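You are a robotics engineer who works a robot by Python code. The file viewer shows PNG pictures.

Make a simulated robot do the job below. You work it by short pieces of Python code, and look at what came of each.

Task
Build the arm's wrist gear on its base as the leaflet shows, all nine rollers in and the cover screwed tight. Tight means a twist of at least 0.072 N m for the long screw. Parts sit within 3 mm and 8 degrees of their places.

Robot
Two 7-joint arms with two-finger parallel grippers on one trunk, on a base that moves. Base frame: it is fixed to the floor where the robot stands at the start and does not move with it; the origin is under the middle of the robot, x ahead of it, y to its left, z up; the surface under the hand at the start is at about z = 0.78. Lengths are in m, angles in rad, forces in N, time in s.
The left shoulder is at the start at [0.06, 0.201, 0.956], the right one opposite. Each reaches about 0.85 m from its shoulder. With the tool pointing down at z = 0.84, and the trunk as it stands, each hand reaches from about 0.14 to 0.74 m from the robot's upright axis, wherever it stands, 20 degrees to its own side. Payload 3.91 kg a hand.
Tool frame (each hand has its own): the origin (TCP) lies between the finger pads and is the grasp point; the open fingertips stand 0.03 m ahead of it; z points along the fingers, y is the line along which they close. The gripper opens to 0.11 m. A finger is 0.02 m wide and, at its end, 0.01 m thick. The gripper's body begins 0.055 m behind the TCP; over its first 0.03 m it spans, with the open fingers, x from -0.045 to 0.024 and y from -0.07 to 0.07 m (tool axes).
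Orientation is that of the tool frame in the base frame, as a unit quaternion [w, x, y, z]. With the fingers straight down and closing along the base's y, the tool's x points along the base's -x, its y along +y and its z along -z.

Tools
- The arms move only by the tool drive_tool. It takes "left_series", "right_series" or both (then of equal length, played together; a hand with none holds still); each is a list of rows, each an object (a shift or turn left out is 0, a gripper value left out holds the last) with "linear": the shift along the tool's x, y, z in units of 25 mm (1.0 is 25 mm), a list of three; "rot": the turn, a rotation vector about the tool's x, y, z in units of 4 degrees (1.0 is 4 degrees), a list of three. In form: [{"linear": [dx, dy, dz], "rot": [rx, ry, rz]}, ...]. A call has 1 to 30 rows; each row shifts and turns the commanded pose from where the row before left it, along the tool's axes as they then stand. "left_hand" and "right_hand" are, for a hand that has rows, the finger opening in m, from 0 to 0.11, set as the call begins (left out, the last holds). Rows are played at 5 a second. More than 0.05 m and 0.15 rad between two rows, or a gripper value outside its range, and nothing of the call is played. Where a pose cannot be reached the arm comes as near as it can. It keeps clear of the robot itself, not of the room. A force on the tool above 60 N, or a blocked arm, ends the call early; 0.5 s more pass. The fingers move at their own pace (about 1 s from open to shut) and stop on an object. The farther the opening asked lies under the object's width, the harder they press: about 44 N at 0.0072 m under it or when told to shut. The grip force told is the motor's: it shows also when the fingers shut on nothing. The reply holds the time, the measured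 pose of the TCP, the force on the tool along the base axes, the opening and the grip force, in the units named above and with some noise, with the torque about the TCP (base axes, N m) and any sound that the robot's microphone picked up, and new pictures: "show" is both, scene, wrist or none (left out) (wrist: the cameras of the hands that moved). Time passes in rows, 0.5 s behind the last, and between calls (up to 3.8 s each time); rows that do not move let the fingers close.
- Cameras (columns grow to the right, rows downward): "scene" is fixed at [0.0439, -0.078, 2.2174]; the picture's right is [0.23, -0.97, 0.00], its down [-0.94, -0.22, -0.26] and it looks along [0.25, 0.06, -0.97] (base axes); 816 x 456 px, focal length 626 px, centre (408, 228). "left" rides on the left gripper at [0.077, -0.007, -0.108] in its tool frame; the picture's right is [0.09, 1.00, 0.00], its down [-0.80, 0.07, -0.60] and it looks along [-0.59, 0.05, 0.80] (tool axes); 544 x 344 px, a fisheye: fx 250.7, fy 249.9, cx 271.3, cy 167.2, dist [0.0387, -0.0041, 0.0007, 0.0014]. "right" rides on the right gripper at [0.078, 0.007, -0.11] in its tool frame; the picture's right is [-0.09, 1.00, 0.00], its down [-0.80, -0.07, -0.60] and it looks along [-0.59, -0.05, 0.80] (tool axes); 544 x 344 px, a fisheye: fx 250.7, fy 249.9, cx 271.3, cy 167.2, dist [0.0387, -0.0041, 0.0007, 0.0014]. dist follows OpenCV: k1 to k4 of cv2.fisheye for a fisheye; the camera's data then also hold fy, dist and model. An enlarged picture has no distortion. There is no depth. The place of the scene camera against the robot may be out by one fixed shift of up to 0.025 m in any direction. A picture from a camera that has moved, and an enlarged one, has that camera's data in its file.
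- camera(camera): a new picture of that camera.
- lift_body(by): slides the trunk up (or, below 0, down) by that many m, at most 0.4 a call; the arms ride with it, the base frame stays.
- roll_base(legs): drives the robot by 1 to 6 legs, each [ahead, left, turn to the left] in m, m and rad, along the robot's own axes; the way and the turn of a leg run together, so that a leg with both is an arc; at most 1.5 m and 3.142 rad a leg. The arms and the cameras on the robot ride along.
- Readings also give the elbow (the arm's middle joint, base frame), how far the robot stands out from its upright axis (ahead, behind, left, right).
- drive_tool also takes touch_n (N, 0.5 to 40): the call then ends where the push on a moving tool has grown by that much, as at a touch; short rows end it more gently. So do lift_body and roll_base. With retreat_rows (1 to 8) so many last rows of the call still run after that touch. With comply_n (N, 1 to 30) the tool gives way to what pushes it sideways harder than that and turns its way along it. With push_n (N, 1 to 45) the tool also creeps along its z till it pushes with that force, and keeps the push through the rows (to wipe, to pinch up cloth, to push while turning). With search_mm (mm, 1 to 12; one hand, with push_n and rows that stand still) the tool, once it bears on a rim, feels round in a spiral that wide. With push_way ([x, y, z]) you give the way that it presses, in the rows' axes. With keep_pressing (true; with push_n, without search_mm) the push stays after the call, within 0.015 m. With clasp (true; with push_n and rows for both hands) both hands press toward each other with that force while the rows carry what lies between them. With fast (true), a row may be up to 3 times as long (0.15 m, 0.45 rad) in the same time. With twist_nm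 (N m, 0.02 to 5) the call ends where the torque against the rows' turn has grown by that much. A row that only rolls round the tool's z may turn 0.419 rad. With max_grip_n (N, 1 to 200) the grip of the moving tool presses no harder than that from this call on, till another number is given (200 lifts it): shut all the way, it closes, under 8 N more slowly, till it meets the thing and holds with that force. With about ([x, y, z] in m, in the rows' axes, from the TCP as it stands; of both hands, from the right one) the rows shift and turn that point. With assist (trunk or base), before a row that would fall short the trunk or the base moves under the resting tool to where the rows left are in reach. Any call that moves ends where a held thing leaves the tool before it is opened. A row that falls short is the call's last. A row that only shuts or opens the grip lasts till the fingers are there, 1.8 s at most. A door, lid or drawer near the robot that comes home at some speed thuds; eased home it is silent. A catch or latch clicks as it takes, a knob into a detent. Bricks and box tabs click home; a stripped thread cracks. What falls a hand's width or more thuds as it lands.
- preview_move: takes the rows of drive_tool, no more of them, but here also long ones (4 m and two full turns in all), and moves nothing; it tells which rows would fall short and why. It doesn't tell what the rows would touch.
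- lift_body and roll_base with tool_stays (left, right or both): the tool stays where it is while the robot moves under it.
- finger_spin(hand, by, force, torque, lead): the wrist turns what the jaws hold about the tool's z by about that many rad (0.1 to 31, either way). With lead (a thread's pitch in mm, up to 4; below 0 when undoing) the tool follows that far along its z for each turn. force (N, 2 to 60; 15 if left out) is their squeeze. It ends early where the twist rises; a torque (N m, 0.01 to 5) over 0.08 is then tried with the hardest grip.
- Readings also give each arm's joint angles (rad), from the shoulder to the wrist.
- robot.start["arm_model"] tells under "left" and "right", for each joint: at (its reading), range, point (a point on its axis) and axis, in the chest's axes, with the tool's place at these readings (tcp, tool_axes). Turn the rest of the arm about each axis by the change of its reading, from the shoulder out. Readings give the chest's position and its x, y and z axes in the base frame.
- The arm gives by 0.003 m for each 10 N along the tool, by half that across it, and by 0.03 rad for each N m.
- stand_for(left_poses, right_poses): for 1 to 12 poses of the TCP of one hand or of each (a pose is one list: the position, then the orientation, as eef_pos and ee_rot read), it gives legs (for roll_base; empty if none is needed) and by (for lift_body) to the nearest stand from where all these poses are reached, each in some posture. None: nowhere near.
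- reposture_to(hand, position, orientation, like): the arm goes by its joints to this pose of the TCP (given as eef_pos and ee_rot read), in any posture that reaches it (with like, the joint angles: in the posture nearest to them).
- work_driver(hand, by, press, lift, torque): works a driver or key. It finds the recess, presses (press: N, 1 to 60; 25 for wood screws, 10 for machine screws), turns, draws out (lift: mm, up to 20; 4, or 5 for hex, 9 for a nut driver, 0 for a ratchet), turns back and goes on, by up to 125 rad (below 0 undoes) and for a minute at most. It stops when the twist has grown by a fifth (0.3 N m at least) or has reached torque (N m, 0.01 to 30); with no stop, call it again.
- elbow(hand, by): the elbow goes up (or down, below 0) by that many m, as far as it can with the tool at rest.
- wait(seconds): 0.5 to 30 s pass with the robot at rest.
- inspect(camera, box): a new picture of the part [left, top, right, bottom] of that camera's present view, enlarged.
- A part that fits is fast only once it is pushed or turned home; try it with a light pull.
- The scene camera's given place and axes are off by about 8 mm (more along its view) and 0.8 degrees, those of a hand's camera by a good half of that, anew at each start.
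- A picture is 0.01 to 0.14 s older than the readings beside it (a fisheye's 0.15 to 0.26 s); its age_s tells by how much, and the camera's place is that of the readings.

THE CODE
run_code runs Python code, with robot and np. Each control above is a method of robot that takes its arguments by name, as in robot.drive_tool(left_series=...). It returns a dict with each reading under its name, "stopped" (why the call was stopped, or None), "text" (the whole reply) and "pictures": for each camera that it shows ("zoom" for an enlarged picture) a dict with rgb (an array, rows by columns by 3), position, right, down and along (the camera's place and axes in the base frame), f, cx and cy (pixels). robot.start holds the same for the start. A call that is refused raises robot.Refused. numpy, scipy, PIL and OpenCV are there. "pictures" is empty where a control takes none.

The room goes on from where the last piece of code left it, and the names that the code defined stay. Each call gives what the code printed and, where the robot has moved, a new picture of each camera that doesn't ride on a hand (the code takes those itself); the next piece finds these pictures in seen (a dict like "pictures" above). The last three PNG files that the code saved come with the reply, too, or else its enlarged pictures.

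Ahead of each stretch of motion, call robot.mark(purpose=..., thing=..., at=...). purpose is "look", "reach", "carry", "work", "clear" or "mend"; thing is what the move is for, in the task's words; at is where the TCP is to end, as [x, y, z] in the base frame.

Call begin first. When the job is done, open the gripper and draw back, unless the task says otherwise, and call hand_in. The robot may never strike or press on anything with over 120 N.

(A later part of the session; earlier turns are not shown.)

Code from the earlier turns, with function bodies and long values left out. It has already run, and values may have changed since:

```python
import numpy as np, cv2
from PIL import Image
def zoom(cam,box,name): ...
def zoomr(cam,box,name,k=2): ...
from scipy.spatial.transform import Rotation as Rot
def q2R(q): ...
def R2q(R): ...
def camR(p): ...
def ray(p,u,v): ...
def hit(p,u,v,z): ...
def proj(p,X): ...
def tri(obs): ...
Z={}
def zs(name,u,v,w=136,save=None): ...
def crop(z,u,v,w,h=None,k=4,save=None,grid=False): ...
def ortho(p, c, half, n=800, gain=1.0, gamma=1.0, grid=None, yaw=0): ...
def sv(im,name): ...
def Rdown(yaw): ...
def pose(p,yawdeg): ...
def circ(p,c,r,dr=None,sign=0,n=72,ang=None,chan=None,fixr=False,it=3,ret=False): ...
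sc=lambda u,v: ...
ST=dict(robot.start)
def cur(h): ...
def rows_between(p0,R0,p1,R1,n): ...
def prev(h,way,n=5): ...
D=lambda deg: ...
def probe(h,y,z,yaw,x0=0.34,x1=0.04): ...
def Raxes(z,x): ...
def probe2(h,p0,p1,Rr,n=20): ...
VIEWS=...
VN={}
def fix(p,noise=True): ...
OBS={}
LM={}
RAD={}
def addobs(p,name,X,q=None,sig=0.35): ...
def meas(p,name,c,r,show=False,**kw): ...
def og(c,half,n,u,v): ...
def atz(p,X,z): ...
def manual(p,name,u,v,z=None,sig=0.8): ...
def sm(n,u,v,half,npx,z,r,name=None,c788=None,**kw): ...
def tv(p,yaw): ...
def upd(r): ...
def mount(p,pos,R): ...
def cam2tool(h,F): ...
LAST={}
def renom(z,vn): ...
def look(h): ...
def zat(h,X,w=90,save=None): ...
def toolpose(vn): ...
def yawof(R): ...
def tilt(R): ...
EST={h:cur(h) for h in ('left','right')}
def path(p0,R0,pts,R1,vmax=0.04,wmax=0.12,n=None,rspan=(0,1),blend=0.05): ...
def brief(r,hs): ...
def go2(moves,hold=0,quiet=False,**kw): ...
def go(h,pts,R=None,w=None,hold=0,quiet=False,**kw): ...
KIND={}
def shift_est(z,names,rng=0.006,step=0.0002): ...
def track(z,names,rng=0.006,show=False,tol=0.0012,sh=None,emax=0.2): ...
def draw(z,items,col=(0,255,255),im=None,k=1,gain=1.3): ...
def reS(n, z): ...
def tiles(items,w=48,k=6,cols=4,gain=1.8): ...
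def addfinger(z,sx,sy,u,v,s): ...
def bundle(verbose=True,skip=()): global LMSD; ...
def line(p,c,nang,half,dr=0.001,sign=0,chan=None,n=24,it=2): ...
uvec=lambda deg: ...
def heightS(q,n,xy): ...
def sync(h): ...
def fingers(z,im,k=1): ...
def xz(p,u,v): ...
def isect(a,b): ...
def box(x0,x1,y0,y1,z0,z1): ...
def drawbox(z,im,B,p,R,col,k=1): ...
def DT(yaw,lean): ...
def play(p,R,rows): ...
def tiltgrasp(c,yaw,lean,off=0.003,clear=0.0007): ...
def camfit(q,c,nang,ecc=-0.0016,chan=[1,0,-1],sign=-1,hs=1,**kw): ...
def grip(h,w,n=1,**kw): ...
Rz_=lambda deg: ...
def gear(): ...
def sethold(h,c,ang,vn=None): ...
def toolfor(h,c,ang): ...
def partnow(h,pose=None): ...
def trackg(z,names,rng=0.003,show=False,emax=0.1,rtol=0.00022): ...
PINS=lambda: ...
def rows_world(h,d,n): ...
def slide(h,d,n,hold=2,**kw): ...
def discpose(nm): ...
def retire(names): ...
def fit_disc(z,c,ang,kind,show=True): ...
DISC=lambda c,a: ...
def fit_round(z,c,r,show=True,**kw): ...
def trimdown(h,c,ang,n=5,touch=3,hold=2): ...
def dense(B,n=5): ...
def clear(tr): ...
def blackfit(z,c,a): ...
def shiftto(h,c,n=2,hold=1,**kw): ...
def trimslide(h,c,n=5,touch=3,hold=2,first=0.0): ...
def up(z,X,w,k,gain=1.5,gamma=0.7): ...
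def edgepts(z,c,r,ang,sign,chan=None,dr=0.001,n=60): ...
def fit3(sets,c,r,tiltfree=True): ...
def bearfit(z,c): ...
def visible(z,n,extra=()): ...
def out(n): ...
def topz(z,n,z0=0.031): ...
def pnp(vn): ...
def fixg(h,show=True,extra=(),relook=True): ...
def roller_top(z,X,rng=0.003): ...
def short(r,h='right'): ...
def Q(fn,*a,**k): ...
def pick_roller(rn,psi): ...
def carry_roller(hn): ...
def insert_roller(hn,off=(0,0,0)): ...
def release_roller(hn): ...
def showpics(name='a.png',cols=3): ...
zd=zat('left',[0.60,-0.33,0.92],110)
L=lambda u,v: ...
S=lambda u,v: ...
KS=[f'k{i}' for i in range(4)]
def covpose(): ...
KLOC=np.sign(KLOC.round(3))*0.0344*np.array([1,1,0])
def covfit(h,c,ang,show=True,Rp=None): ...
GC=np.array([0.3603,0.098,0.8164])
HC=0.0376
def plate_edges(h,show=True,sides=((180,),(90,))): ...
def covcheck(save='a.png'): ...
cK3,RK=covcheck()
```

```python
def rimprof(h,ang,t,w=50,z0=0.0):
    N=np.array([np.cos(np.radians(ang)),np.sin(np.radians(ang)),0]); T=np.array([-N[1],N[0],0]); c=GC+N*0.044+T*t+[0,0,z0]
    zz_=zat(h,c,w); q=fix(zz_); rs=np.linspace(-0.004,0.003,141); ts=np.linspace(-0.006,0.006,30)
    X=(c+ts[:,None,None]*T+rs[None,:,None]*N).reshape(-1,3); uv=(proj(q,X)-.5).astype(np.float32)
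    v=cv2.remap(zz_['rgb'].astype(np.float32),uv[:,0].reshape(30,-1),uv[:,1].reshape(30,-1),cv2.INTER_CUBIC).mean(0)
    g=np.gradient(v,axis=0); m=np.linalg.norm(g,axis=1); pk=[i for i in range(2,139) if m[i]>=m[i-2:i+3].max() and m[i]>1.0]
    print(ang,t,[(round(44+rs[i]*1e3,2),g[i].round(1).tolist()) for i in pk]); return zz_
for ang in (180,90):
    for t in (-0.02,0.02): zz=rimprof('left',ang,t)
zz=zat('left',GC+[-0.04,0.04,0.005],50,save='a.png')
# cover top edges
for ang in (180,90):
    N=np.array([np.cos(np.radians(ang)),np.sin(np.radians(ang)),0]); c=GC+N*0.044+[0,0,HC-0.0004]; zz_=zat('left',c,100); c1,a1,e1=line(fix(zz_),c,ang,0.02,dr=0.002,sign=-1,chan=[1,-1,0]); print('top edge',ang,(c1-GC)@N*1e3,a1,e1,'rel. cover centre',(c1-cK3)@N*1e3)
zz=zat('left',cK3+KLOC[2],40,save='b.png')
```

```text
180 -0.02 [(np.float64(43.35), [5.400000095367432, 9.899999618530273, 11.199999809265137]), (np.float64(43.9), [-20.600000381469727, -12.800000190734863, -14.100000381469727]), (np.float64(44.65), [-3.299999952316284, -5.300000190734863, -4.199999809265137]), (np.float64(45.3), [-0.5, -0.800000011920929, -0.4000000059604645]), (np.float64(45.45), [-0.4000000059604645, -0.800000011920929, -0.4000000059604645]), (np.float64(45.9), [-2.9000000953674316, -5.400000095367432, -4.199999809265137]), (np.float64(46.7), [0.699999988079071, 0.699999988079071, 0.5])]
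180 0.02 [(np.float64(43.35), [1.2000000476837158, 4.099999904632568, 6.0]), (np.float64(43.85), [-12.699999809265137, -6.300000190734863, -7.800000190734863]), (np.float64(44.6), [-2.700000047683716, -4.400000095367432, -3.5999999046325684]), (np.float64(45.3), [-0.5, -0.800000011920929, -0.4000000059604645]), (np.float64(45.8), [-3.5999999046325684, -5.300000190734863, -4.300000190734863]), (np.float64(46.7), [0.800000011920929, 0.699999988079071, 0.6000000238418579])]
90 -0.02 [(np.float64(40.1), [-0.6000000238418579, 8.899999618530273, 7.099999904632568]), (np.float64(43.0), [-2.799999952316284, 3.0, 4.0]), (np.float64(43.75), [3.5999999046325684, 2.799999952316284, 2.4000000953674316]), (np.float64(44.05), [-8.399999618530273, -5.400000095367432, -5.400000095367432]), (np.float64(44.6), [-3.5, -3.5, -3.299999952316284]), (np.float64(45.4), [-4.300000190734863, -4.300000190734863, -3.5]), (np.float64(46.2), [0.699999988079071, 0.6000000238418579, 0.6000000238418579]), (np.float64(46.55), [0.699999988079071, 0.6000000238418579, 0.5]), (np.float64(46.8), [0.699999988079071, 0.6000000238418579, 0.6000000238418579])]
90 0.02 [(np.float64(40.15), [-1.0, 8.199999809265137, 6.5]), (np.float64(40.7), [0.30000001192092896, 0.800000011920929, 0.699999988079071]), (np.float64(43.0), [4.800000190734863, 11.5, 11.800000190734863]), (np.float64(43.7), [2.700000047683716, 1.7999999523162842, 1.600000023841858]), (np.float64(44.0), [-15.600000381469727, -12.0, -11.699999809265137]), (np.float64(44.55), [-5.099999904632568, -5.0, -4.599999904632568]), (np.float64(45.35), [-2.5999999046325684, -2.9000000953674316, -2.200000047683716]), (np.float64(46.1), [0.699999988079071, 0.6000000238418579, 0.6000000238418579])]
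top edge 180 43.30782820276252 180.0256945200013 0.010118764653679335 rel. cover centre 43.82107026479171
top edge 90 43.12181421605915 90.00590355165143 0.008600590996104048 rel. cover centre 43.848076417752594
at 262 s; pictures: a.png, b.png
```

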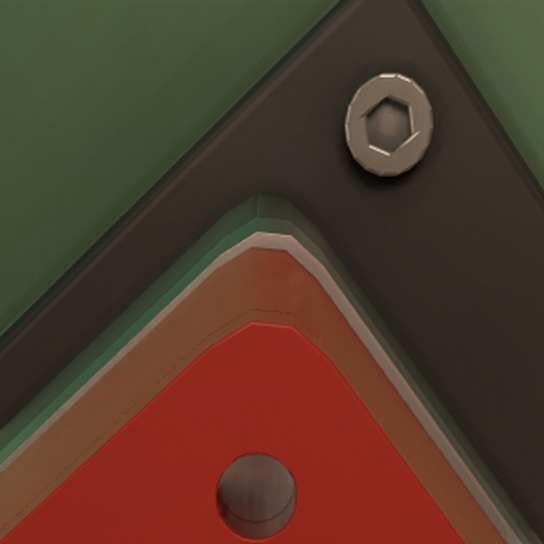

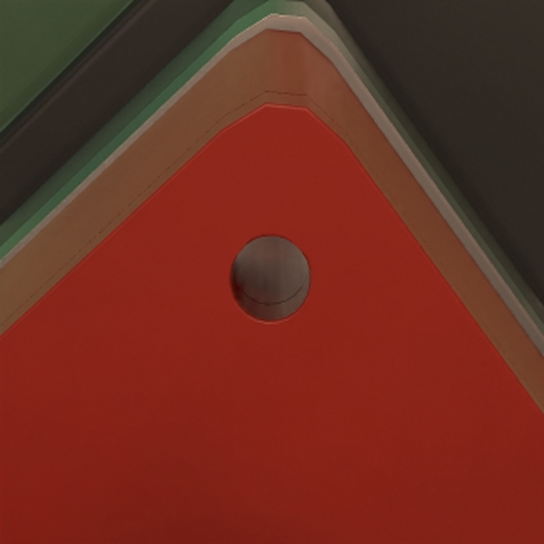

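```python
robot.mark(purpose='work',thing='red cover',at=[0.3604,0.0989,0.887])
r=slide('left',[-0.0005,0.0010,0.0008],2,hold=2)
cK3,RK=covcheck()
for ang in (180,90):
    for t in (-0.02,0.02): zz=rimprof('left',ang,t)
zz=zat('left',GC+[-0.04,0.04,0.005],50,save='a.png')
```

```text
left pos [0.3609 0.0979 0.8864] yaw -44.77 tilt [-0.24 -0.27] F [0.1, -0.4, -3.7] T [0.03, -0.04, 0.0] w 0.0296 gf 26.4
t 262.9 stopped None trunk [-0.572, 0.018] {'left_mean force': [-0.11, -0.44, -4.46], 'right_mean force': [-0.04, -0.09, -0.14], "left joints allow a turn about the tool's z of": [3.491, -4.538]}
L15 fixed by ['b1', 'b2'] of 2 corr [0.5 0.1 0.2]
plate edges [np.float64(43.86), np.float64(43.85), np.float64(45.35), np.float64(44.0)]
cover [ 0.27 -0.73 -0.5 ] yaw -0.02 tilt [0.11 0.15]
scene 0 [ 0.01 -0.3   0.  ] 2.69 0.132
scene 2 [-0.32 -0.16  0.  ] 2.83 0.081
scene 3 [-0.48 -0.28  0.  ] 2.88 0.087
180 -0.02 [(np.float64(40.1), [-1.2999999523162842, -2.0, -1.7999999523162842]), (np.float64(40.3), [1.7000000476837158, 2.200000047683716, 1.7999999523162842]), (np.float64(43.6), [6.099999904632568, 10.100000381469727, 11.5]), (np.float64(43.9), [-19.200000762939453, -11.600000381469727, -13.0]), (np.float64(44.7), [-2.5, -4.599999904632568, -3.5999999046325684]), (np.float64(45.9), [-3.0999999046325684, -5.099999904632568, -4.0]), (np.float64(46.75), [0.6000000238418579, 0.699999988079071, 0.5])]
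180 0.02 [(np.float64(40.1), [-1.2000000476837158, -1.7000000476837158, -1.399999976158142]), (np.float64(40.25), [1.5, 1.600000023841858, 1.5]), (np.float64(43.6), [1.5, 5.0, 6.5]), (np.float64(43.85), [-12.399999618530273, -5.900000095367432, -7.400000095367432]), (np.float64(44.65), [-2.5999999046325684, -4.5, -3.5999999046325684]), (np.float64(45.85), [-3.5999999046325684, -5.5, -4.5]), (np.float64(46.75), [0.699999988079071, 0.699999988079071, 0.5])]
90 -0.02 [(np.float64(40.1), [-0.4000000059604645, 8.699999809265137, 6.900000095367432]), (np.float64(43.0), [-2.5999999046325684, 3.0, 3.799999952316284]), (np.float64(43.4), [-0.699999988079071, -0.6000000238418579, -0.5]), (np.float64(43.75), [3.5, 2.799999952316284, 2.5]), (np.float64(44.05), [-8.0, -5.199999809265137, -5.099999904632568]), (np.float64(44.6), [-3.0999999046325684, -3.0, -3.0]), (np.float64(45.4), [-4.099999904632568, -4.0, -3.4000000953674316]), (np.float64(46.25), [0.6000000238418579, 0.699999988079071, 0.6000000238418579]), (np.float64(46.65), [0.699999988079071, 0.6000000238418579, 0.6000000238418579])]
90 0.02 [(np.float64(40.1), [-1.7000000476837158, 8.399999618530273, 6.599999904632568]), (np.float64(40.65), [0.5, 0.8999999761581421, 0.800000011920929]), (np.float64(43.0), [4.800000190734863, 12.0, 12.399999618530273]), (np.float64(43.7), [2.9000000953674316, 2.0999999046325684, 1.7000000476837158]), (np.float64(44.0), [-16.899999618530273, -12.899999618530273, -12.5]), (np.float64(44.55), [-5.5, -5.300000190734863, -5.0]), (np.float64(45.0), [-0.6000000238418579, -0.699999988079071, -0.6000000238418579]), (np.float64(45.35), [-3.0, -3.200000047683716, -2.4000000953674316]), (np.float64(45.6), [0.800000011920929, 0.699999988079071, 0.699999988079071]), (np.float64(46.15), [0.6000000238418579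, 0.6000000238418579, 0.5]), (np.float64(46.6), [0.699999988079071, 0.6000000238418579, 0.6000000238418579])]
at 263 s; pictures: scene, b.png, a.png
```

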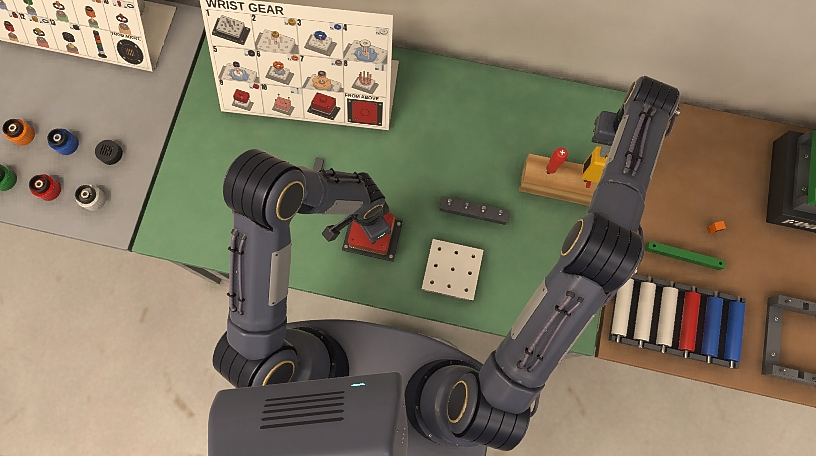

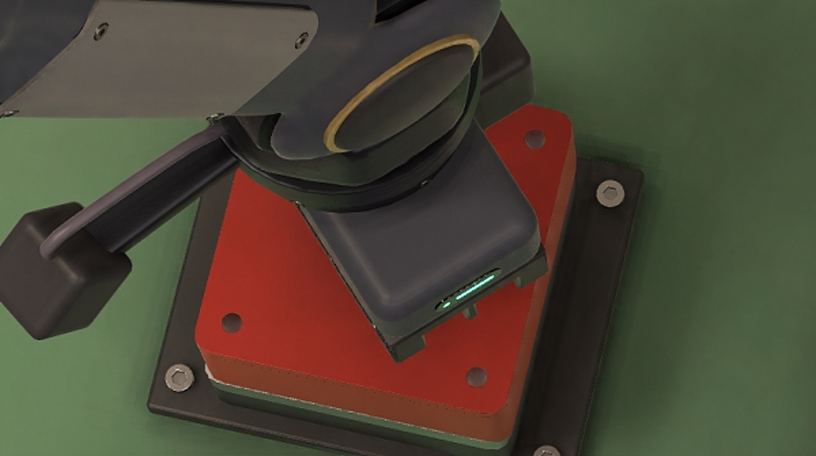

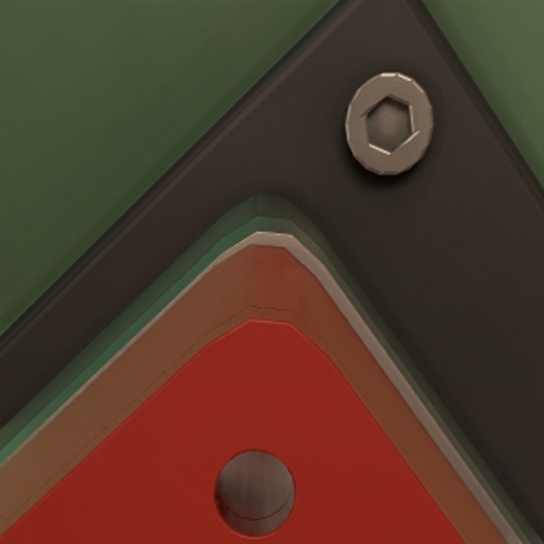

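```python
r=slide('left',[-0.0002,0.0009,0.0],2,hold=2)
cK3,RK=covcheck()
import io,contextlib
def rims():
    for ang in (180,90):
        for t in (-0.02,0.02):
            f=io.StringIO()
            with contextlib.redirect_stdout(f): rimprof('left',ang,t)
            L=eval(f.getvalue().split(' ',2)[2]); print(ang,t,[(float(a),[round(x) for x in b]) for a,b in L if np.linalg.norm(b)>5 and 42<a<45])
rims()
zz=zat('left',GC+[-0.04,0.04,0.005],50,save='a.png')
```

```text
left pos [0.3614 0.0992 0.8861] yaw -44.77 tilt [-0.24 -0.27] F [0.5, 0.4, -4.8] T [-0.01, 0.0, 0.03] w 0.0296 gf 26.5
t 263.8 stopped None trunk [-0.572, 0.018] {'left_mean force': [-0.38, 0.01, -4.33], 'right_mean force': [-0.15, 0.28, -0.01], "left joints allow a turn about the tool's z of": [3.491, -4.538]}
L16 fixed by ['b1', 'b2'] of 2 corr [ 0.5 -0.4  0.4]
plate edges [np.float64(43.91), np.float64(43.86), np.float64(44.73), np.float64(44.73)]
cover [ 0.68  0.96 -0.48] yaw -0.05 tilt [0.09 0.15]
scene 0 [ 0.14 -0.31  0.  ] 2.78 0.1
scene 2 [-0.21 -0.23  0.  ] 2.79 0.068
scene 3 [-0.32 -0.35  0.  ] 2.91 0.077
180 -0.02 [(43.15, [6, 10, 11]), (43.9, [-21, -13, -14]), (44.65, [-3, -5, -4])]
180 0.02 [(43.15, [1, 5, 6]), (43.9, [-13, -7, -8]), (44.65, [-3, -4, -4])]
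90 -0.02 [(44.7, [-10, -2, -1])]
90 0.02 [(44.7, [-13, -2, -1])]
at 264 s; pictures: scene, b.png, a.png
```

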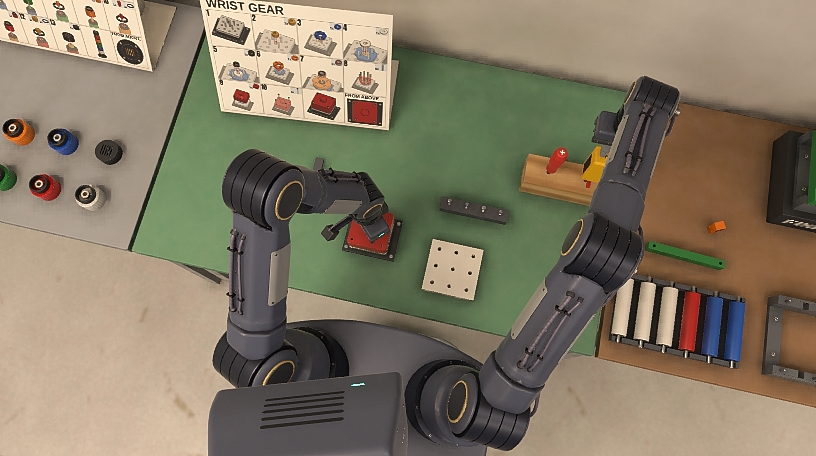

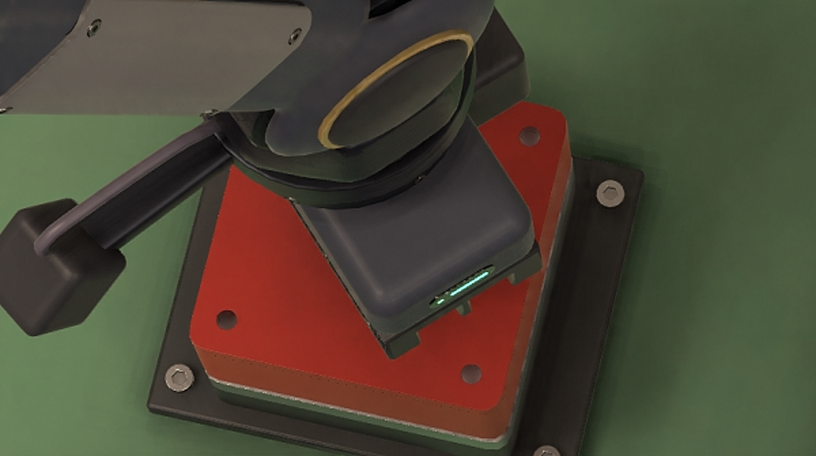

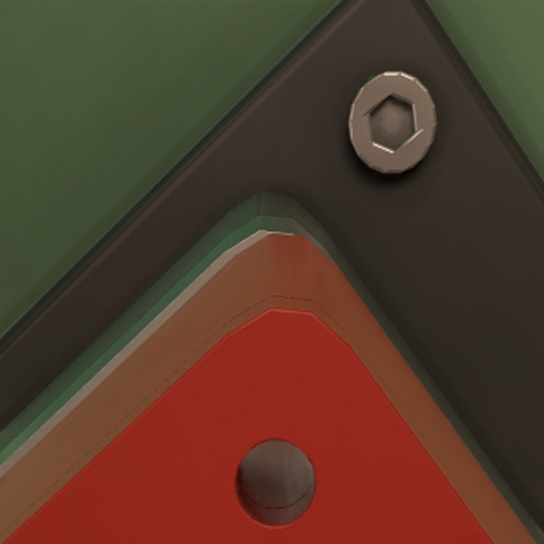

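```python
r=slide('left',[-0.0006,-0.0006,0.0],2,hold=3)
cK3,RK=covcheck(); rims()
zz=zat('left',GC+[-0.04,0.04,0.005],50,save='a.png')
```

```text
left pos [0.3605 0.0982 0.887 ] yaw -44.77 tilt [-0.24 -0.27] F [-0.3, 0.0, -4.1] T [0.01, 0.02, 0.03] w 0.0296 gf 26.9
t 264.9 stopped None trunk [-0.572, 0.018] {'left_mean force': [-0.01, -0.04, -4.76], 'right_mean force': [-0.03, 0.13, -0.12], "left joints allow a turn about the tool's z of": [3.491, -4.538]}
L17 fixed by ['b1', 'b2'] of 2 corr [ 0.1 -0.5  0.1]
plate edges [np.float64(44.65), np.float64(44.61), np.float64(45.42), np.float64(44.04)]
cover [-0.4   0.02  0.28] yaw -0.12 tilt [0.17 0.12]
scene 0 [-0.15 -0.21  0.  ] 2.83 0.111
scene 2 [-0.51 -0.2   0.  ] 2.84 0.058
scene 3 [-0.52 -0.4   0.  ] 2.96 0.072
180 -0.02 [(44.2, [-9, 2, 2]), (44.65, [-3, -5, -4])]
180 0.02 [(44.25, [-7, 2, 2]), (44.65, [-3, -5, -4])]
90 -0.02 [(43.7, [-4, 2, 4]), (44.0, [-4, -2, -3]), (44.6, [-3, -3, -3])]
90 0.02 [(43.75, [4, 12, 14]), (44.0, [-13, -11, -10]), (44.65, [-5, -5, -5])]
at 265 s; pictures: scene, b.png, a.png
```

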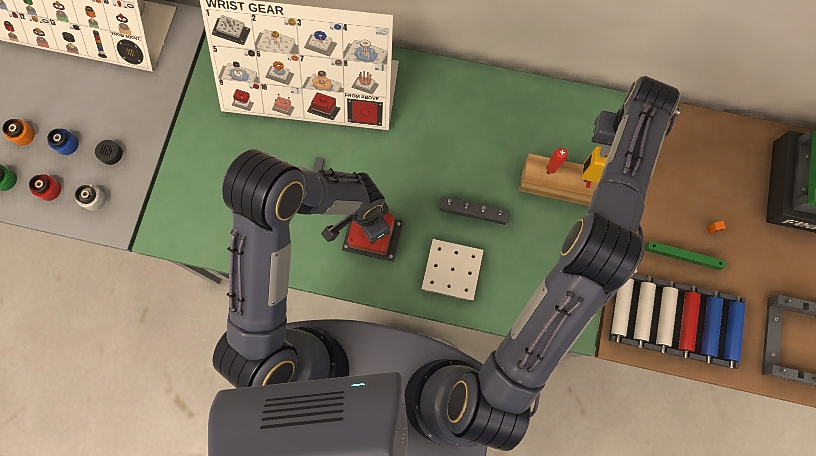

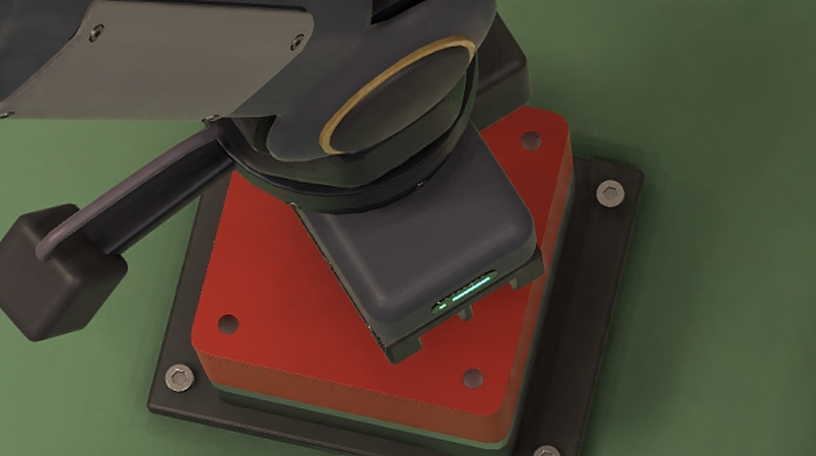

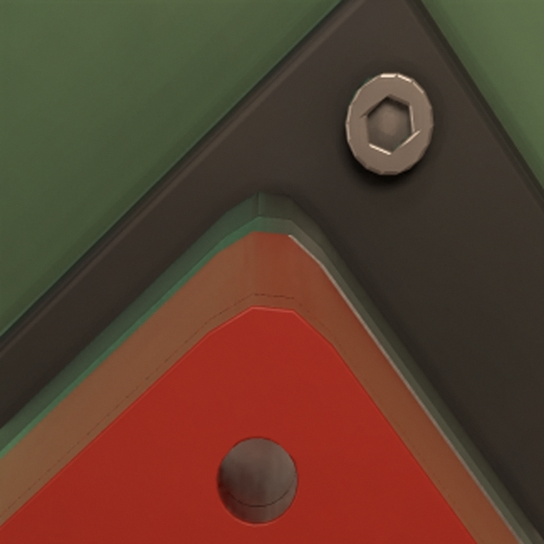

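```python
r=slide('left',[0.00015,0.00015,-0.0011],2,hold=2)
cK3,RK=covcheck(); rims()
zz=zat('left',GC+[-0.04,0.04,0.005],50,save='a.png')
```

```text
left pos [0.361  0.0987 0.886 ] yaw -44.77 tilt [-0.3  -0.12] F [-0.7, -0.9, -3.6] T [0.04, -0.05, -0.02] w 0.0296 gf 26.2
t 265.8 stopped None trunk [-0.572, 0.018] {'left_mean force': [0.39, -0.31, -4.01], 'right_mean force': [-0.11, 0.21, 0.12], "left joints allow a turn about the tool's z of": [3.491, -4.538]}
L18 fixed by ['b1', 'b2'] of 2 corr [ 0.4 -0.7  0.3]
plate edges [np.float64(44.64), np.float64(44.59), np.float64(45.46), np.float64(44.63)]
cover [-0.39  0.32 -0.54] yaw -0.05 tilt [0.13 0.01]
scene 0 [-0.19 -0.27  0.  ] 2.8 0.134
scene 2 [-0.51 -0.18  0.  ] 2.79 0.069
scene 3 [-0.64 -0.25  0.  ] 2.92 0.074
180 -0.02 [(44.2, [-9, 2, 2]), (44.65, [-3, -5, -4])]
180 0.02 [(44.2, [-7, 2, 2]), (44.65, [-3, -5, -4])]
90 -0.02 [(44.1, [-7, 2, 3]), (44.65, [-3, -3, -3])]
90 0.02 [(44.1, [-8, 3, 4]), (44.6, [-5, -5, -5])]
at 266 s; pictures: scene, b.png, a.png
```

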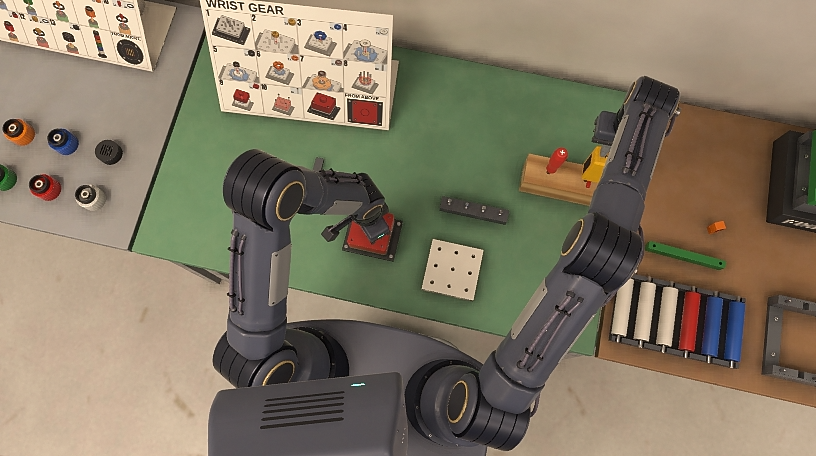

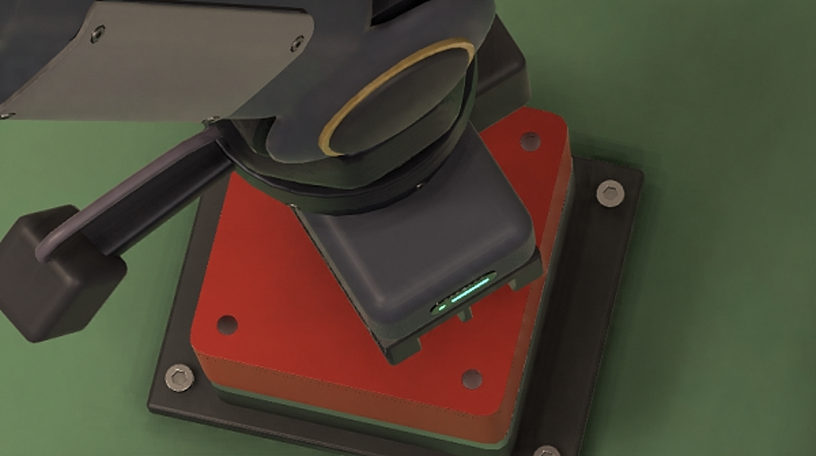

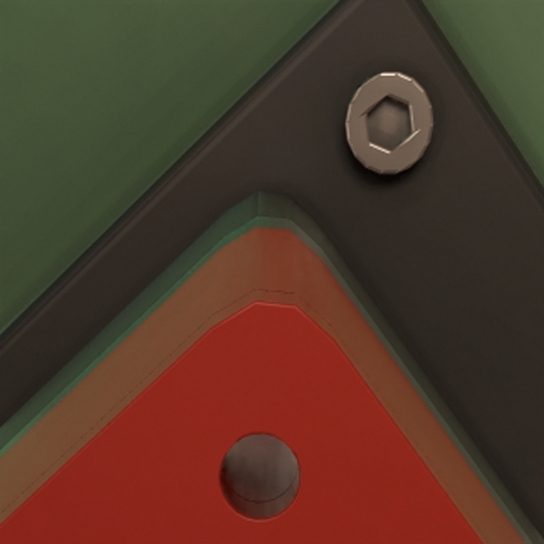

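```python
F=VIEWS[LAST['left']]['F']; p0,R0=toolpose(LAST['left']); q0=fix(F)
def fakecam(p,R):
    q=dict(q0); W=R@R0.T; q['position']=p+W@(np.array(q0['position'])-p0)
    for k in ('right','down','along'): q[k]=W@np.array(q0[k])
    return q
T=np.array([LM['c0']+[0,0,.037],LM['c2']+[0,0,.037],LM['c1']+[0,0,.09],LM['s0'],LM['s3'],LM['s3']+[0,0,0.06]])
for pos,yaw,roll in [((0.36,0.33,0.95),-10,0),((0.36,0.33,0.95),-10,20),((0.36,0.31,0.95),0,25),((0.40,0.31,0.95),0,25),((0.38,0.31,0.94),-15,25)]:
    R=Rot.from_euler('x',-roll,degrees=True).as_matrix()@D(yaw); q=fakecam(np.array(pos),R); print(pos,yaw,roll,R[:,2].round(2),q['position'].round(3),proj(q,T).round(0).tolist())
```

```text
(0.36, 0.33, 0.95) -10 0 [ 0.  0. -1.] [0.278 0.341 1.07 ] [[68.0, 156.0], [82.0, 97.0], [81.0, 178.0], [50.0, 191.0], [17.0, 192.0], [-1.0, 213.0]]
(0.36, 0.33, 0.95) -10 20 [ 0.   -0.34 -0.94] [0.278 0.381 1.059] [[125.0, 120.0], [140.0, 72.0], [127.0, 143.0], [109.0, 148.0], [82.0, 143.0], [62.0, 158.0]]
(0.36, 0.31, 0.95) 0 25 [ 0.   -0.42 -0.91] [0.277 0.357 1.06 ] [[138.0, 94.0], [167.0, 48.0], [139.0, 119.0], [114.0, 118.0], [86.0, 107.0], [63.0, 119.0]]
(0.4, 0.31, 0.95) 0 25 [ 0.   -0.42 -0.91] [0.317 0.357 1.06 ] [[135.0, 67.0], [166.0, 14.0], [134.0, 85.0], [110.0, 98.0], [82.0, 90.0], [58.0, 101.0]]
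(0.38, 0.31, 0.94) -15 25 [ 0.   -0.42 -0.91] [0.299 0.377 1.041] [[142.0, 115.0], [154.0, 62.0], [142.0, 136.0], [130.0, 145.0], [104.0, 141.0], [84.0, 157.0]]
at 266 s; pictures: none, as the robot has not moved
```

```python
F=look('right'); Image.fromarray(F['rgb']).resize((1088,688)).save('a.png')
z=zat('right',[0.57,-0.354,0.93],170,save='b.png'); Z['Rd3']=z
z=zs('S_d',590,168,100,save='c.png'); z['view']='S'
print(toolpose(LAST['right']), ST.get('right_joints'), [k for k in ST])
```

```text
(array([ 0.5783, -0.3561,  1.0502]), array([[-1.    , -0.0035, -0.0067],
       [-0.0035,  1.    ,  0.0055],
       [ 0.0067,  0.0055, -1.    ]])) None ['stopped', 'text', 't', 'left_eef_pos', 'left_ee_rot', 'left_ft_force', 'left_torque', 'left_grip_width', 'left_gripper_force', 'left_joint angles', 'left_elbow', 'right_eef_pos', 'right_ee_rot', 'right_ft_force', 'right_torque', 'right_grip_width', 'right_gripper_force', 'right_joint angles', 'right_elbow', 'trunk travel left (down, up)', 'robot x, y, heading', 'stands out', 'chest position', 'chest axes', 'pictures', 'arm_model', "right joints allow a turn about the tool's z of", 'left_mean force', 'right_mean force', 'stopped in row 4 (right hand)', 'stopped in row 7 (right hand)', 'stopped in row 14 (right hand)', "left joints allow a turn about the tool's z of", 'stopped in row 7 (left hand)']
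at 266 s; pictures: a.png, b.png, c.png
```

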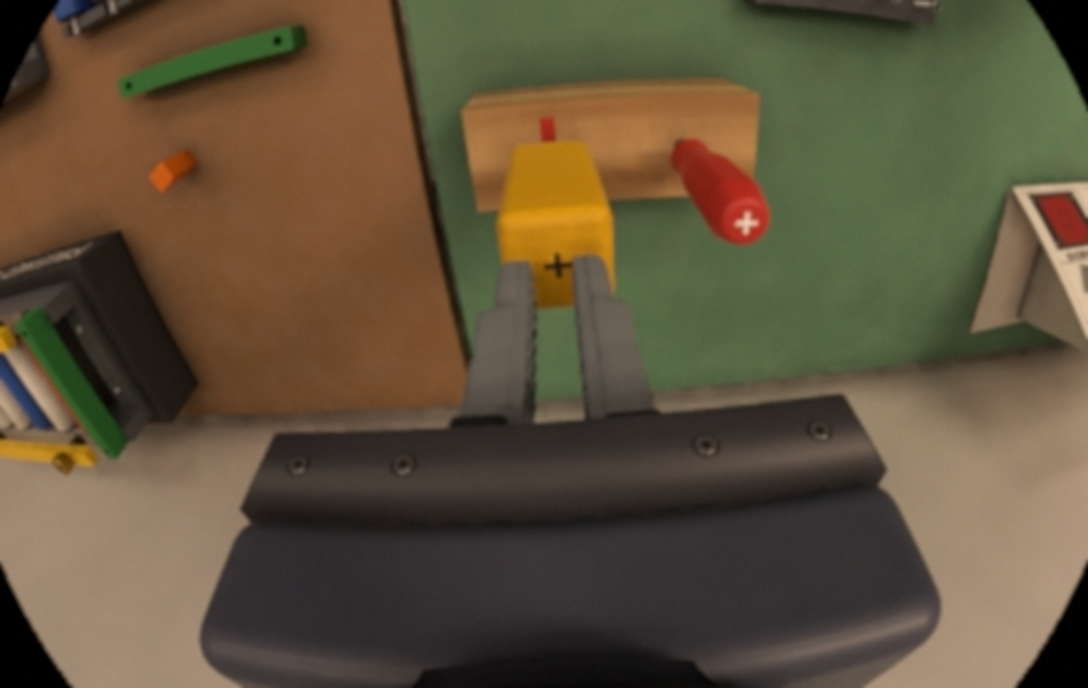

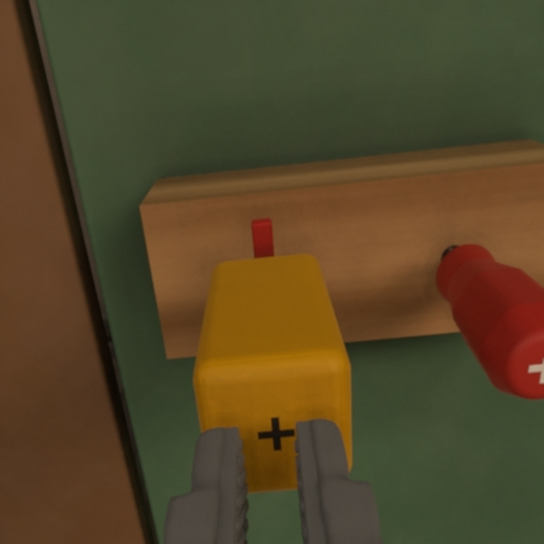

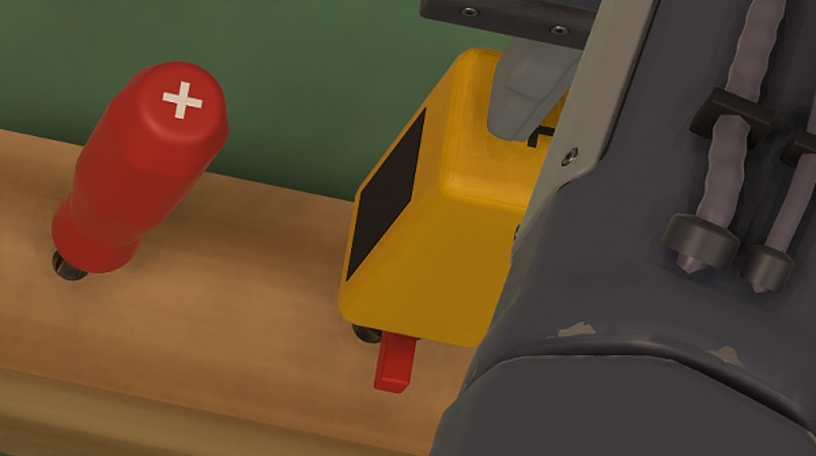

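```python
zA=zat('right',[0.568,-0.354,1.0],80); zB=zat('right',[0.558,-0.354,0.90],70); zS=Z['S_d']
qa,qb,qs=fix(zA),fix(zB),fix(zS)
sv(np.hstack([np.clip(zA['rgb']*1.5,0,255),np.clip(zB['rgb']*1.5,0,255)]).astype(np.uint8),'a.png')
print(VN.get(LAST['right']))
```

```text
None
at 266 s; pictures: a.png
```

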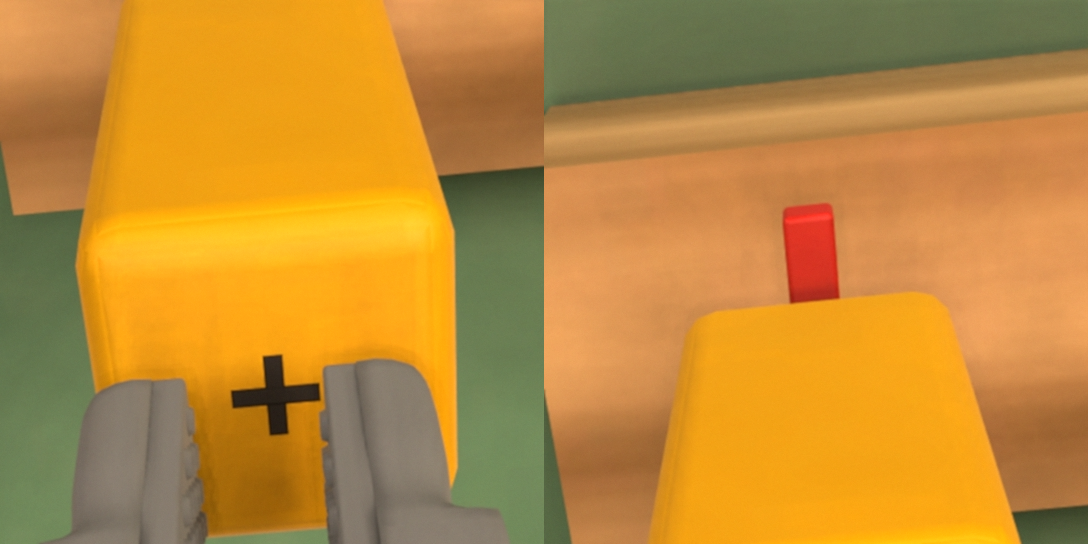

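```python
print('cross centre at z1.006',hit(qa,276,395.5,1.006),'ends',hit(qa,232,399,1.006),hit(qa,319,392,1.006),hit(qa,273,356,1.006),hit(qa,279,435,1.006))
print('cross +y end tri',tri([(qa,319,392),(qs,556,133)]), '-x end', tri([(qa,273,356),(qs,532,146)]))
print('bar end', tri([(qb,808-544,207),(qs,390,391)]), tri([(qb,832-544,204),(qs,375,389)]))
for zz_ in (0.895,0.90):
    print(zz_,'bar',hit(qb,784-544,209,zz_),hit(qb,832-544,204,zz_),hit(qb,790-544,302,zz_),hit(qb,839-544,298,zz_),'body',hit(qb,720-544,311,zz_),hit(qb,920-544,292,zz_))
# side silhouettes: planes through camera
def planeY(q,uv1,uv2,zs_):
    return [hit(q,*uv,zz_).round(4) for uv,zz_ in zip((uv1,uv2),zs_)]
print(planeY(qa,(77,262),(95,390),(0.999,0.999)),planeY(qa,(454,232),(457,470),(0.999,0.999)))
print(planeY(qb,(688-544,330),(949-544,312),(0.905,0.905)))
```

```text
cross centre at z1.006 [ 0.579  -0.3542  1.006 ] ends [ 0.579  -0.3592  1.006 ] [ 0.579  -0.3493  1.006 ] [ 0.574  -0.3542  1.006 ] [ 0.5841 -0.3542  1.006 ]
cross +y end tri (array([ 0.5611, -0.3505,  1.0421]), [np.float64(0.0013565585640219003), np.float64(0.0013565585640218222)]) -x end (array([ 0.5738, -0.3542,  1.0064]), [np.float64(5.8858870957347474e-05), np.float64(5.885887095731152e-05)])
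bar end (array([ 0.5486, -0.3543,  0.8864]), [np.float64(0.0004692565166430233), np.float64(0.0004692565166433295)]) (array([ 0.5487, -0.3505,  0.8852]), [np.float64(0.00047697765497717017), np.float64(0.0004769776549772771)])
0.895 bar [ 0.5472 -0.3576  0.895 ] [ 0.5471 -0.3503  0.895 ] [ 0.5608 -0.358   0.895 ] [ 0.5609 -0.3502  0.895 ] body [ 0.5611 -0.3691  0.895 ] [ 0.5612 -0.3375  0.895 ]
0.9 bar [ 0.5461 -0.3575  0.9   ] [ 0.5461 -0.3503  0.9   ] [ 0.5595 -0.3579  0.9   ] [ 0.5596 -0.3503  0.9   ] body [ 0.5598 -0.3688  0.9   ] [ 0.5599 -0.3378  0.9   ]
[array([ 0.5639, -0.3752,  0.999 ]), array([ 0.58  , -0.3754,  0.999 ])] [array([ 0.5644, -0.3331,  0.999 ]), array([ 0.5951, -0.3331,  0.999 ])]
[array([ 0.5609, -0.3737,  0.905 ]), array([ 0.562 , -0.3338,  0.905 ])]
at 266 s; pictures: none, as the robot has not moved
```

```python
pv=np.array([0.37,0.32,0.955]); Rv=Rot.from_euler('x',-15,degrees=True).as_matrix()@D(-15)
robot.mark(purpose='clear',thing='red cover',at=[float(x) for x in pv])
r=grip('left',0.046,1)
sync('left'); p0=EST['left'][0]
pts=[[p0[0],p0[1],0.96],pv]
rows=path(*EST['left'],pts,Rv,vmax=0.035,rspan=(0.25,1),blend=0.04); tr=play(*EST['left'],rows); print(len(rows),clear(tr),[(t[0]*1e3).round().tolist() for t in tr[:6]])
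print(robot.preview_move(left_series=rows)['text'][:300])
r=go('left',pts,Rv,hold=2,vmax=0.035,rspan=(0.25,1),blend=0.04)
F=look('left'); Image.fromarray(F['rgb']).resize((1088,688)).save('a.png'); zl=zat('left',GC+[0,0,0.02],110,save='b.png')
z2=zs('S_b',374,228,100,save='c.png'); z2['view']='S'
```

```text
left pos [0.3592 0.0985 0.8854] yaw -44.77 tilt [-0.3  -0.12] F [-0.3, -0.1, 0.3] T [-0.01, 0.01, 0.03] w 0.0463 gf 0.1
t 266.7 stopped None trunk [-0.572, 0.018] {'left_mean force': [-0.25, 0.07, -0.43], 'right_mean force': [-0.05, -0.06, 0.22], "left joints allow a turn about the tool's z of": [3.491, -4.538]}
13 wall 0.443 leaflet 0.259 [[361.0, 98.0, 886.0], [361.0, 98.0, 891.0], [361.0, 98.0, 904.0], [361.0, 98.0, 924.0], [361.0, 106.0, 948.0], [362.0, 132.0, 959.0]]
every row is in reach
left pos [0.3698 0.3211 0.9545] yaw -14.68 tilt [  0.09 -14.8 ] F [-0.8, -0.7, 0.5] T [0.02, 0.02, 0.02] w 0.0463 gf 0.1
t 269.8 stopped None trunk [-0.572, 0.018] {'left_mean force': [0.49, 0.32, -0.11], 'right_mean force': [-0.1, -0.18, 0.4], "left joints allow a turn about the tool's z of": [3.142, -4.538]}
at 270 s; pictures: scene, a.png, b.png, c.png
```

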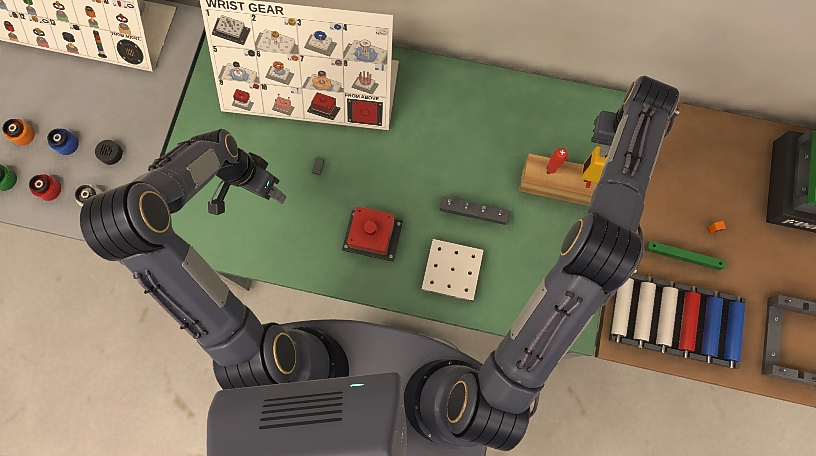

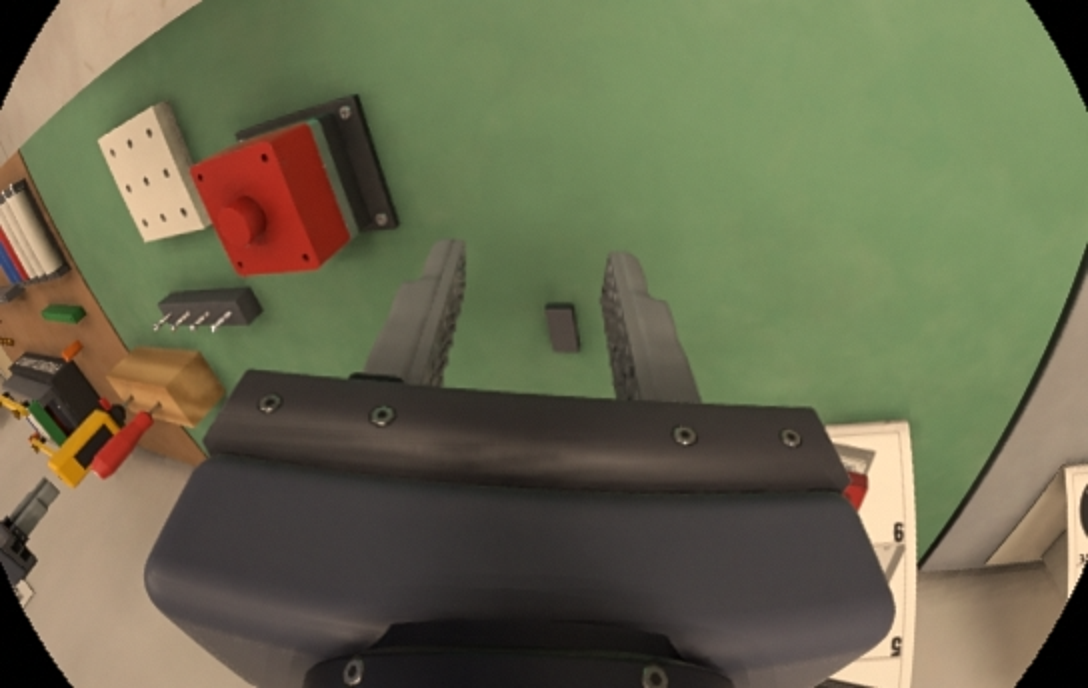

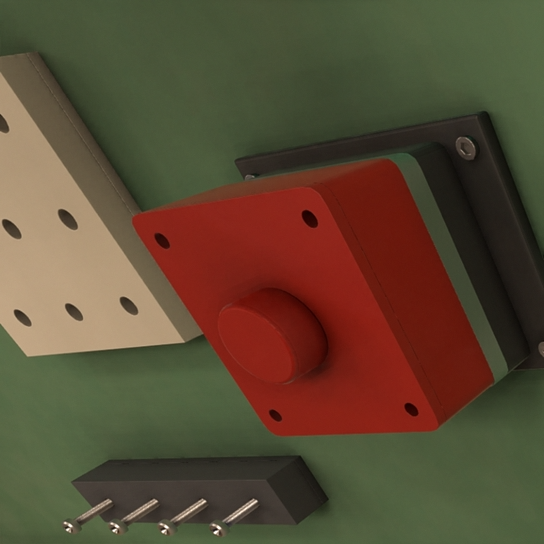

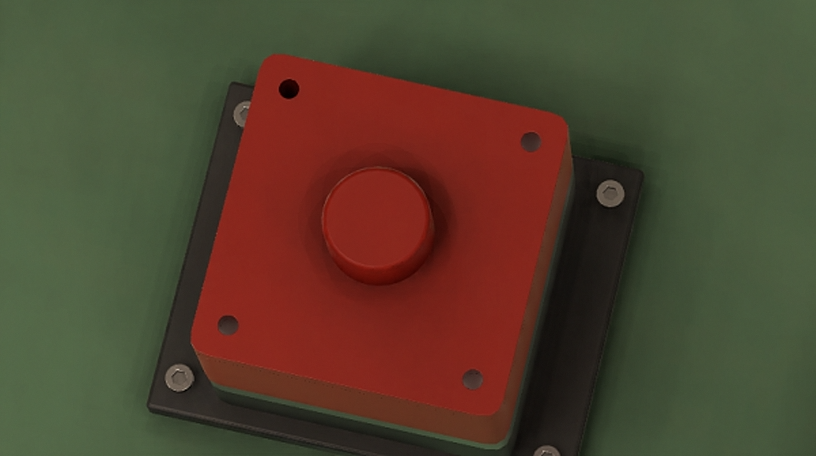

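```python
VL=LAST['left']
for k in range(4): LM['k%d'%k]=GC+[-0.0003,0.0001,0.0371]+KLOC[k]*34.48/34.4; RAD['k%d'%k]=0.0028
for n in KS+['b1','b2']:
    zz_=zat('left',LM[n],50); q=fix(zz_); c,r_,e=circ(q,LM[n],RAD[n],dr=0.002,**KIND[n]); c,r_,e=circ(q,c,RAD[n],dr=0.0008,**KIND[n]); print('L',n,((c-LM[n])*1e3).round(2),round(r_*1e3,2),round(e,3))
    if n[0]=='k': addobs(zz_,n,c,q,sig=0.4)
q=fix(z2)
for n in KS+['b0','b2']:
    c,r_,e=circ(q,LM[n],RAD[n],dr=0.0012,**KIND[n]); print('S',n,((c-LM[n])*1e3).round(2),round(r_*1e3,2),round(e,3))
print({n:(LM[n].round(4),RAD[n],KIND.get(n)) for n in ['s0','s1','s2','s3']},{k for k in OBS if k[1][0]=='s' and len(k[1])==2})
zl=zat('left',[0.47,-0.115,0.82],45); sv(np.rot90(np.clip(zl['rgb']*1.4,0,255).astype(np.uint8),-1).copy(),'a.png')
zsS=zs('S_s',474,206,70,save='b.png'); zsS['view']='S'
zd=zat('left',[0.579,-0.354,0.92],70); sv(np.rot90(np.clip(zd['rgb']*1.4,0,255).astype(np.uint8),-1).copy(),'c.png')
```

```text
L k0 [-0.17  0.45  0.  ] 2.76 0.043
L k1 [-0.12  0.45  0.  ] 2.79 0.043
L k2 [-0.07  0.6   0.  ] 2.78 0.038
L k3 [-0.11  0.61  0.  ] 2.76 0.036
L b1 [0.24 0.5  0.  ] 4.0 0.035
L b2 [0.25 0.46 0.  ] 3.99 0.043
S k0 [-0.62 -0.16  0.  ] 2.81 0.069
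S k1 [-0.45 -0.27  0.  ] 2.78 0.059
S k2 [-0.55 -0.15  0.  ] 2.87 0.059
S k3 [-0.66 -0.17  0.  ] 2.89 0.069
S b0 [-0.17 -0.15  0.  ] 3.99 0.056
S b2 [-0.25 -0.15  0.  ] 3.98 0.071
Traceback (most recent call last):
  File "code129", line 10, in <module>
    print({n:(LM[n].round(4),RAD[n],KIND.get(n)) for n in ['s0','s1','s2','s3']},{k for k in OBS if k[1][0]=='s' and len(k[1])==2})
                             ~~~^^^
KeyError: 's0'
at 270 s; pictures: 953_zoom.png, 954_zoom.png, 955_zoom.png
```

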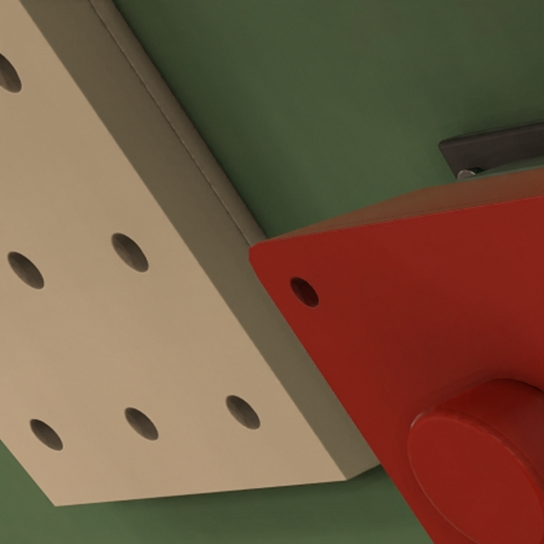

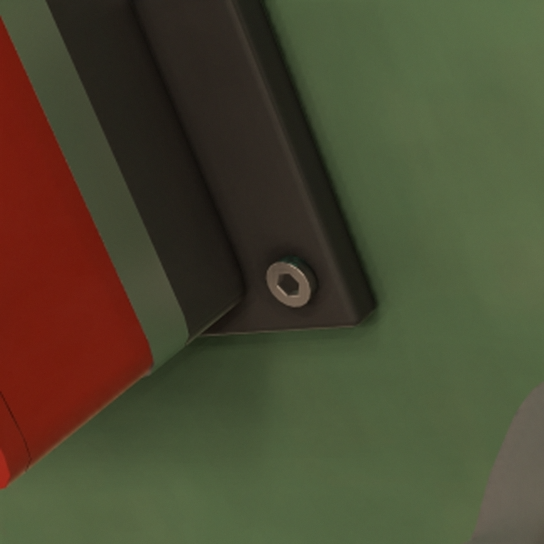

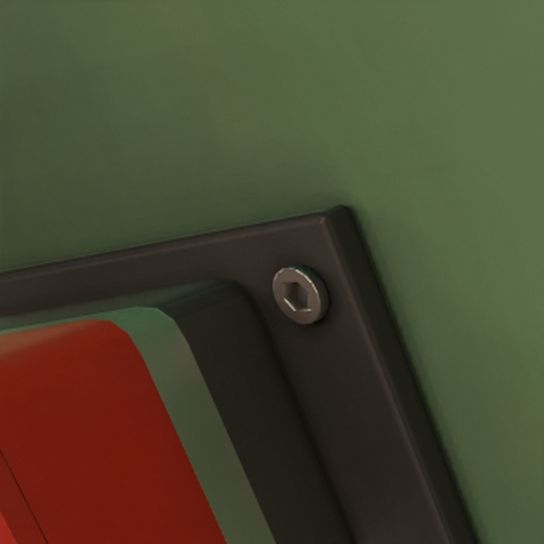

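```python
print({n:LM[n].round(4) for n in ['s0','s1','s2','s3']},{k for k in OBS if k[1][0]=='s' and len(k[1])==2})
for k in range(4): LM['k%d'%k]=LM['k%d'%k]+[-0.00035,0,0]
for n in ['b1','b2']:
    zz_=zat('left',LM[n],50); q=fix(zz_); c,r_,e=circ(q,LM[n],RAD[n],dr=0.0012,**KIND[n]); addobs(zz_,n,c,q,sig=0.4)
pnp(VL); print(VN[VL]*1e3)
def side(z,g=1.4): return np.rot90(np.clip(z['rgb']*g,0,255).astype(np.uint8),-1).copy()
zl=zat('left',[0.47,-0.115,0.82],45); sv(cv2.resize(np.clip(zl['rgb']*1.4,0,255).astype(np.uint8),None,fx=2,fy=2,interpolation=cv2.INTER_CUBIC),'a.png')
zsS=zs('S_s',474,206,70,save='b.png'); zsS['view']='S'
zd=zat('left',[0.579,-0.354,0.92],70); sv(cv2.resize(np.clip(zd['rgb']*1.4,0,255).astype(np.uint8),None,fx=2,fy=2,interpolation=cv2.INTER_CUBIC),'c.png')
```

```text
{'s0': array([ 0.4698, -0.0617,  0.8319]), 's1': array([ 0.47  , -0.1018,  0.8317]), 's2': array([ 0.4698, -0.1412,  0.832 ]), 's3': array([ 0.4698, -0.1814,  0.8317])} {('L0', 's2'), ('R0', 's2'), ('L0', 's3'), ('R0', 's3'), ('L0', 's1'), ('L0', 's0'), ('R0', 's1'), ('R0', 's0')}
[-0.3242 -0.3414  0.0676 -0.0569  0.3066  0.0701]
at 270 s; pictures: a.png, b.png, c.png
```

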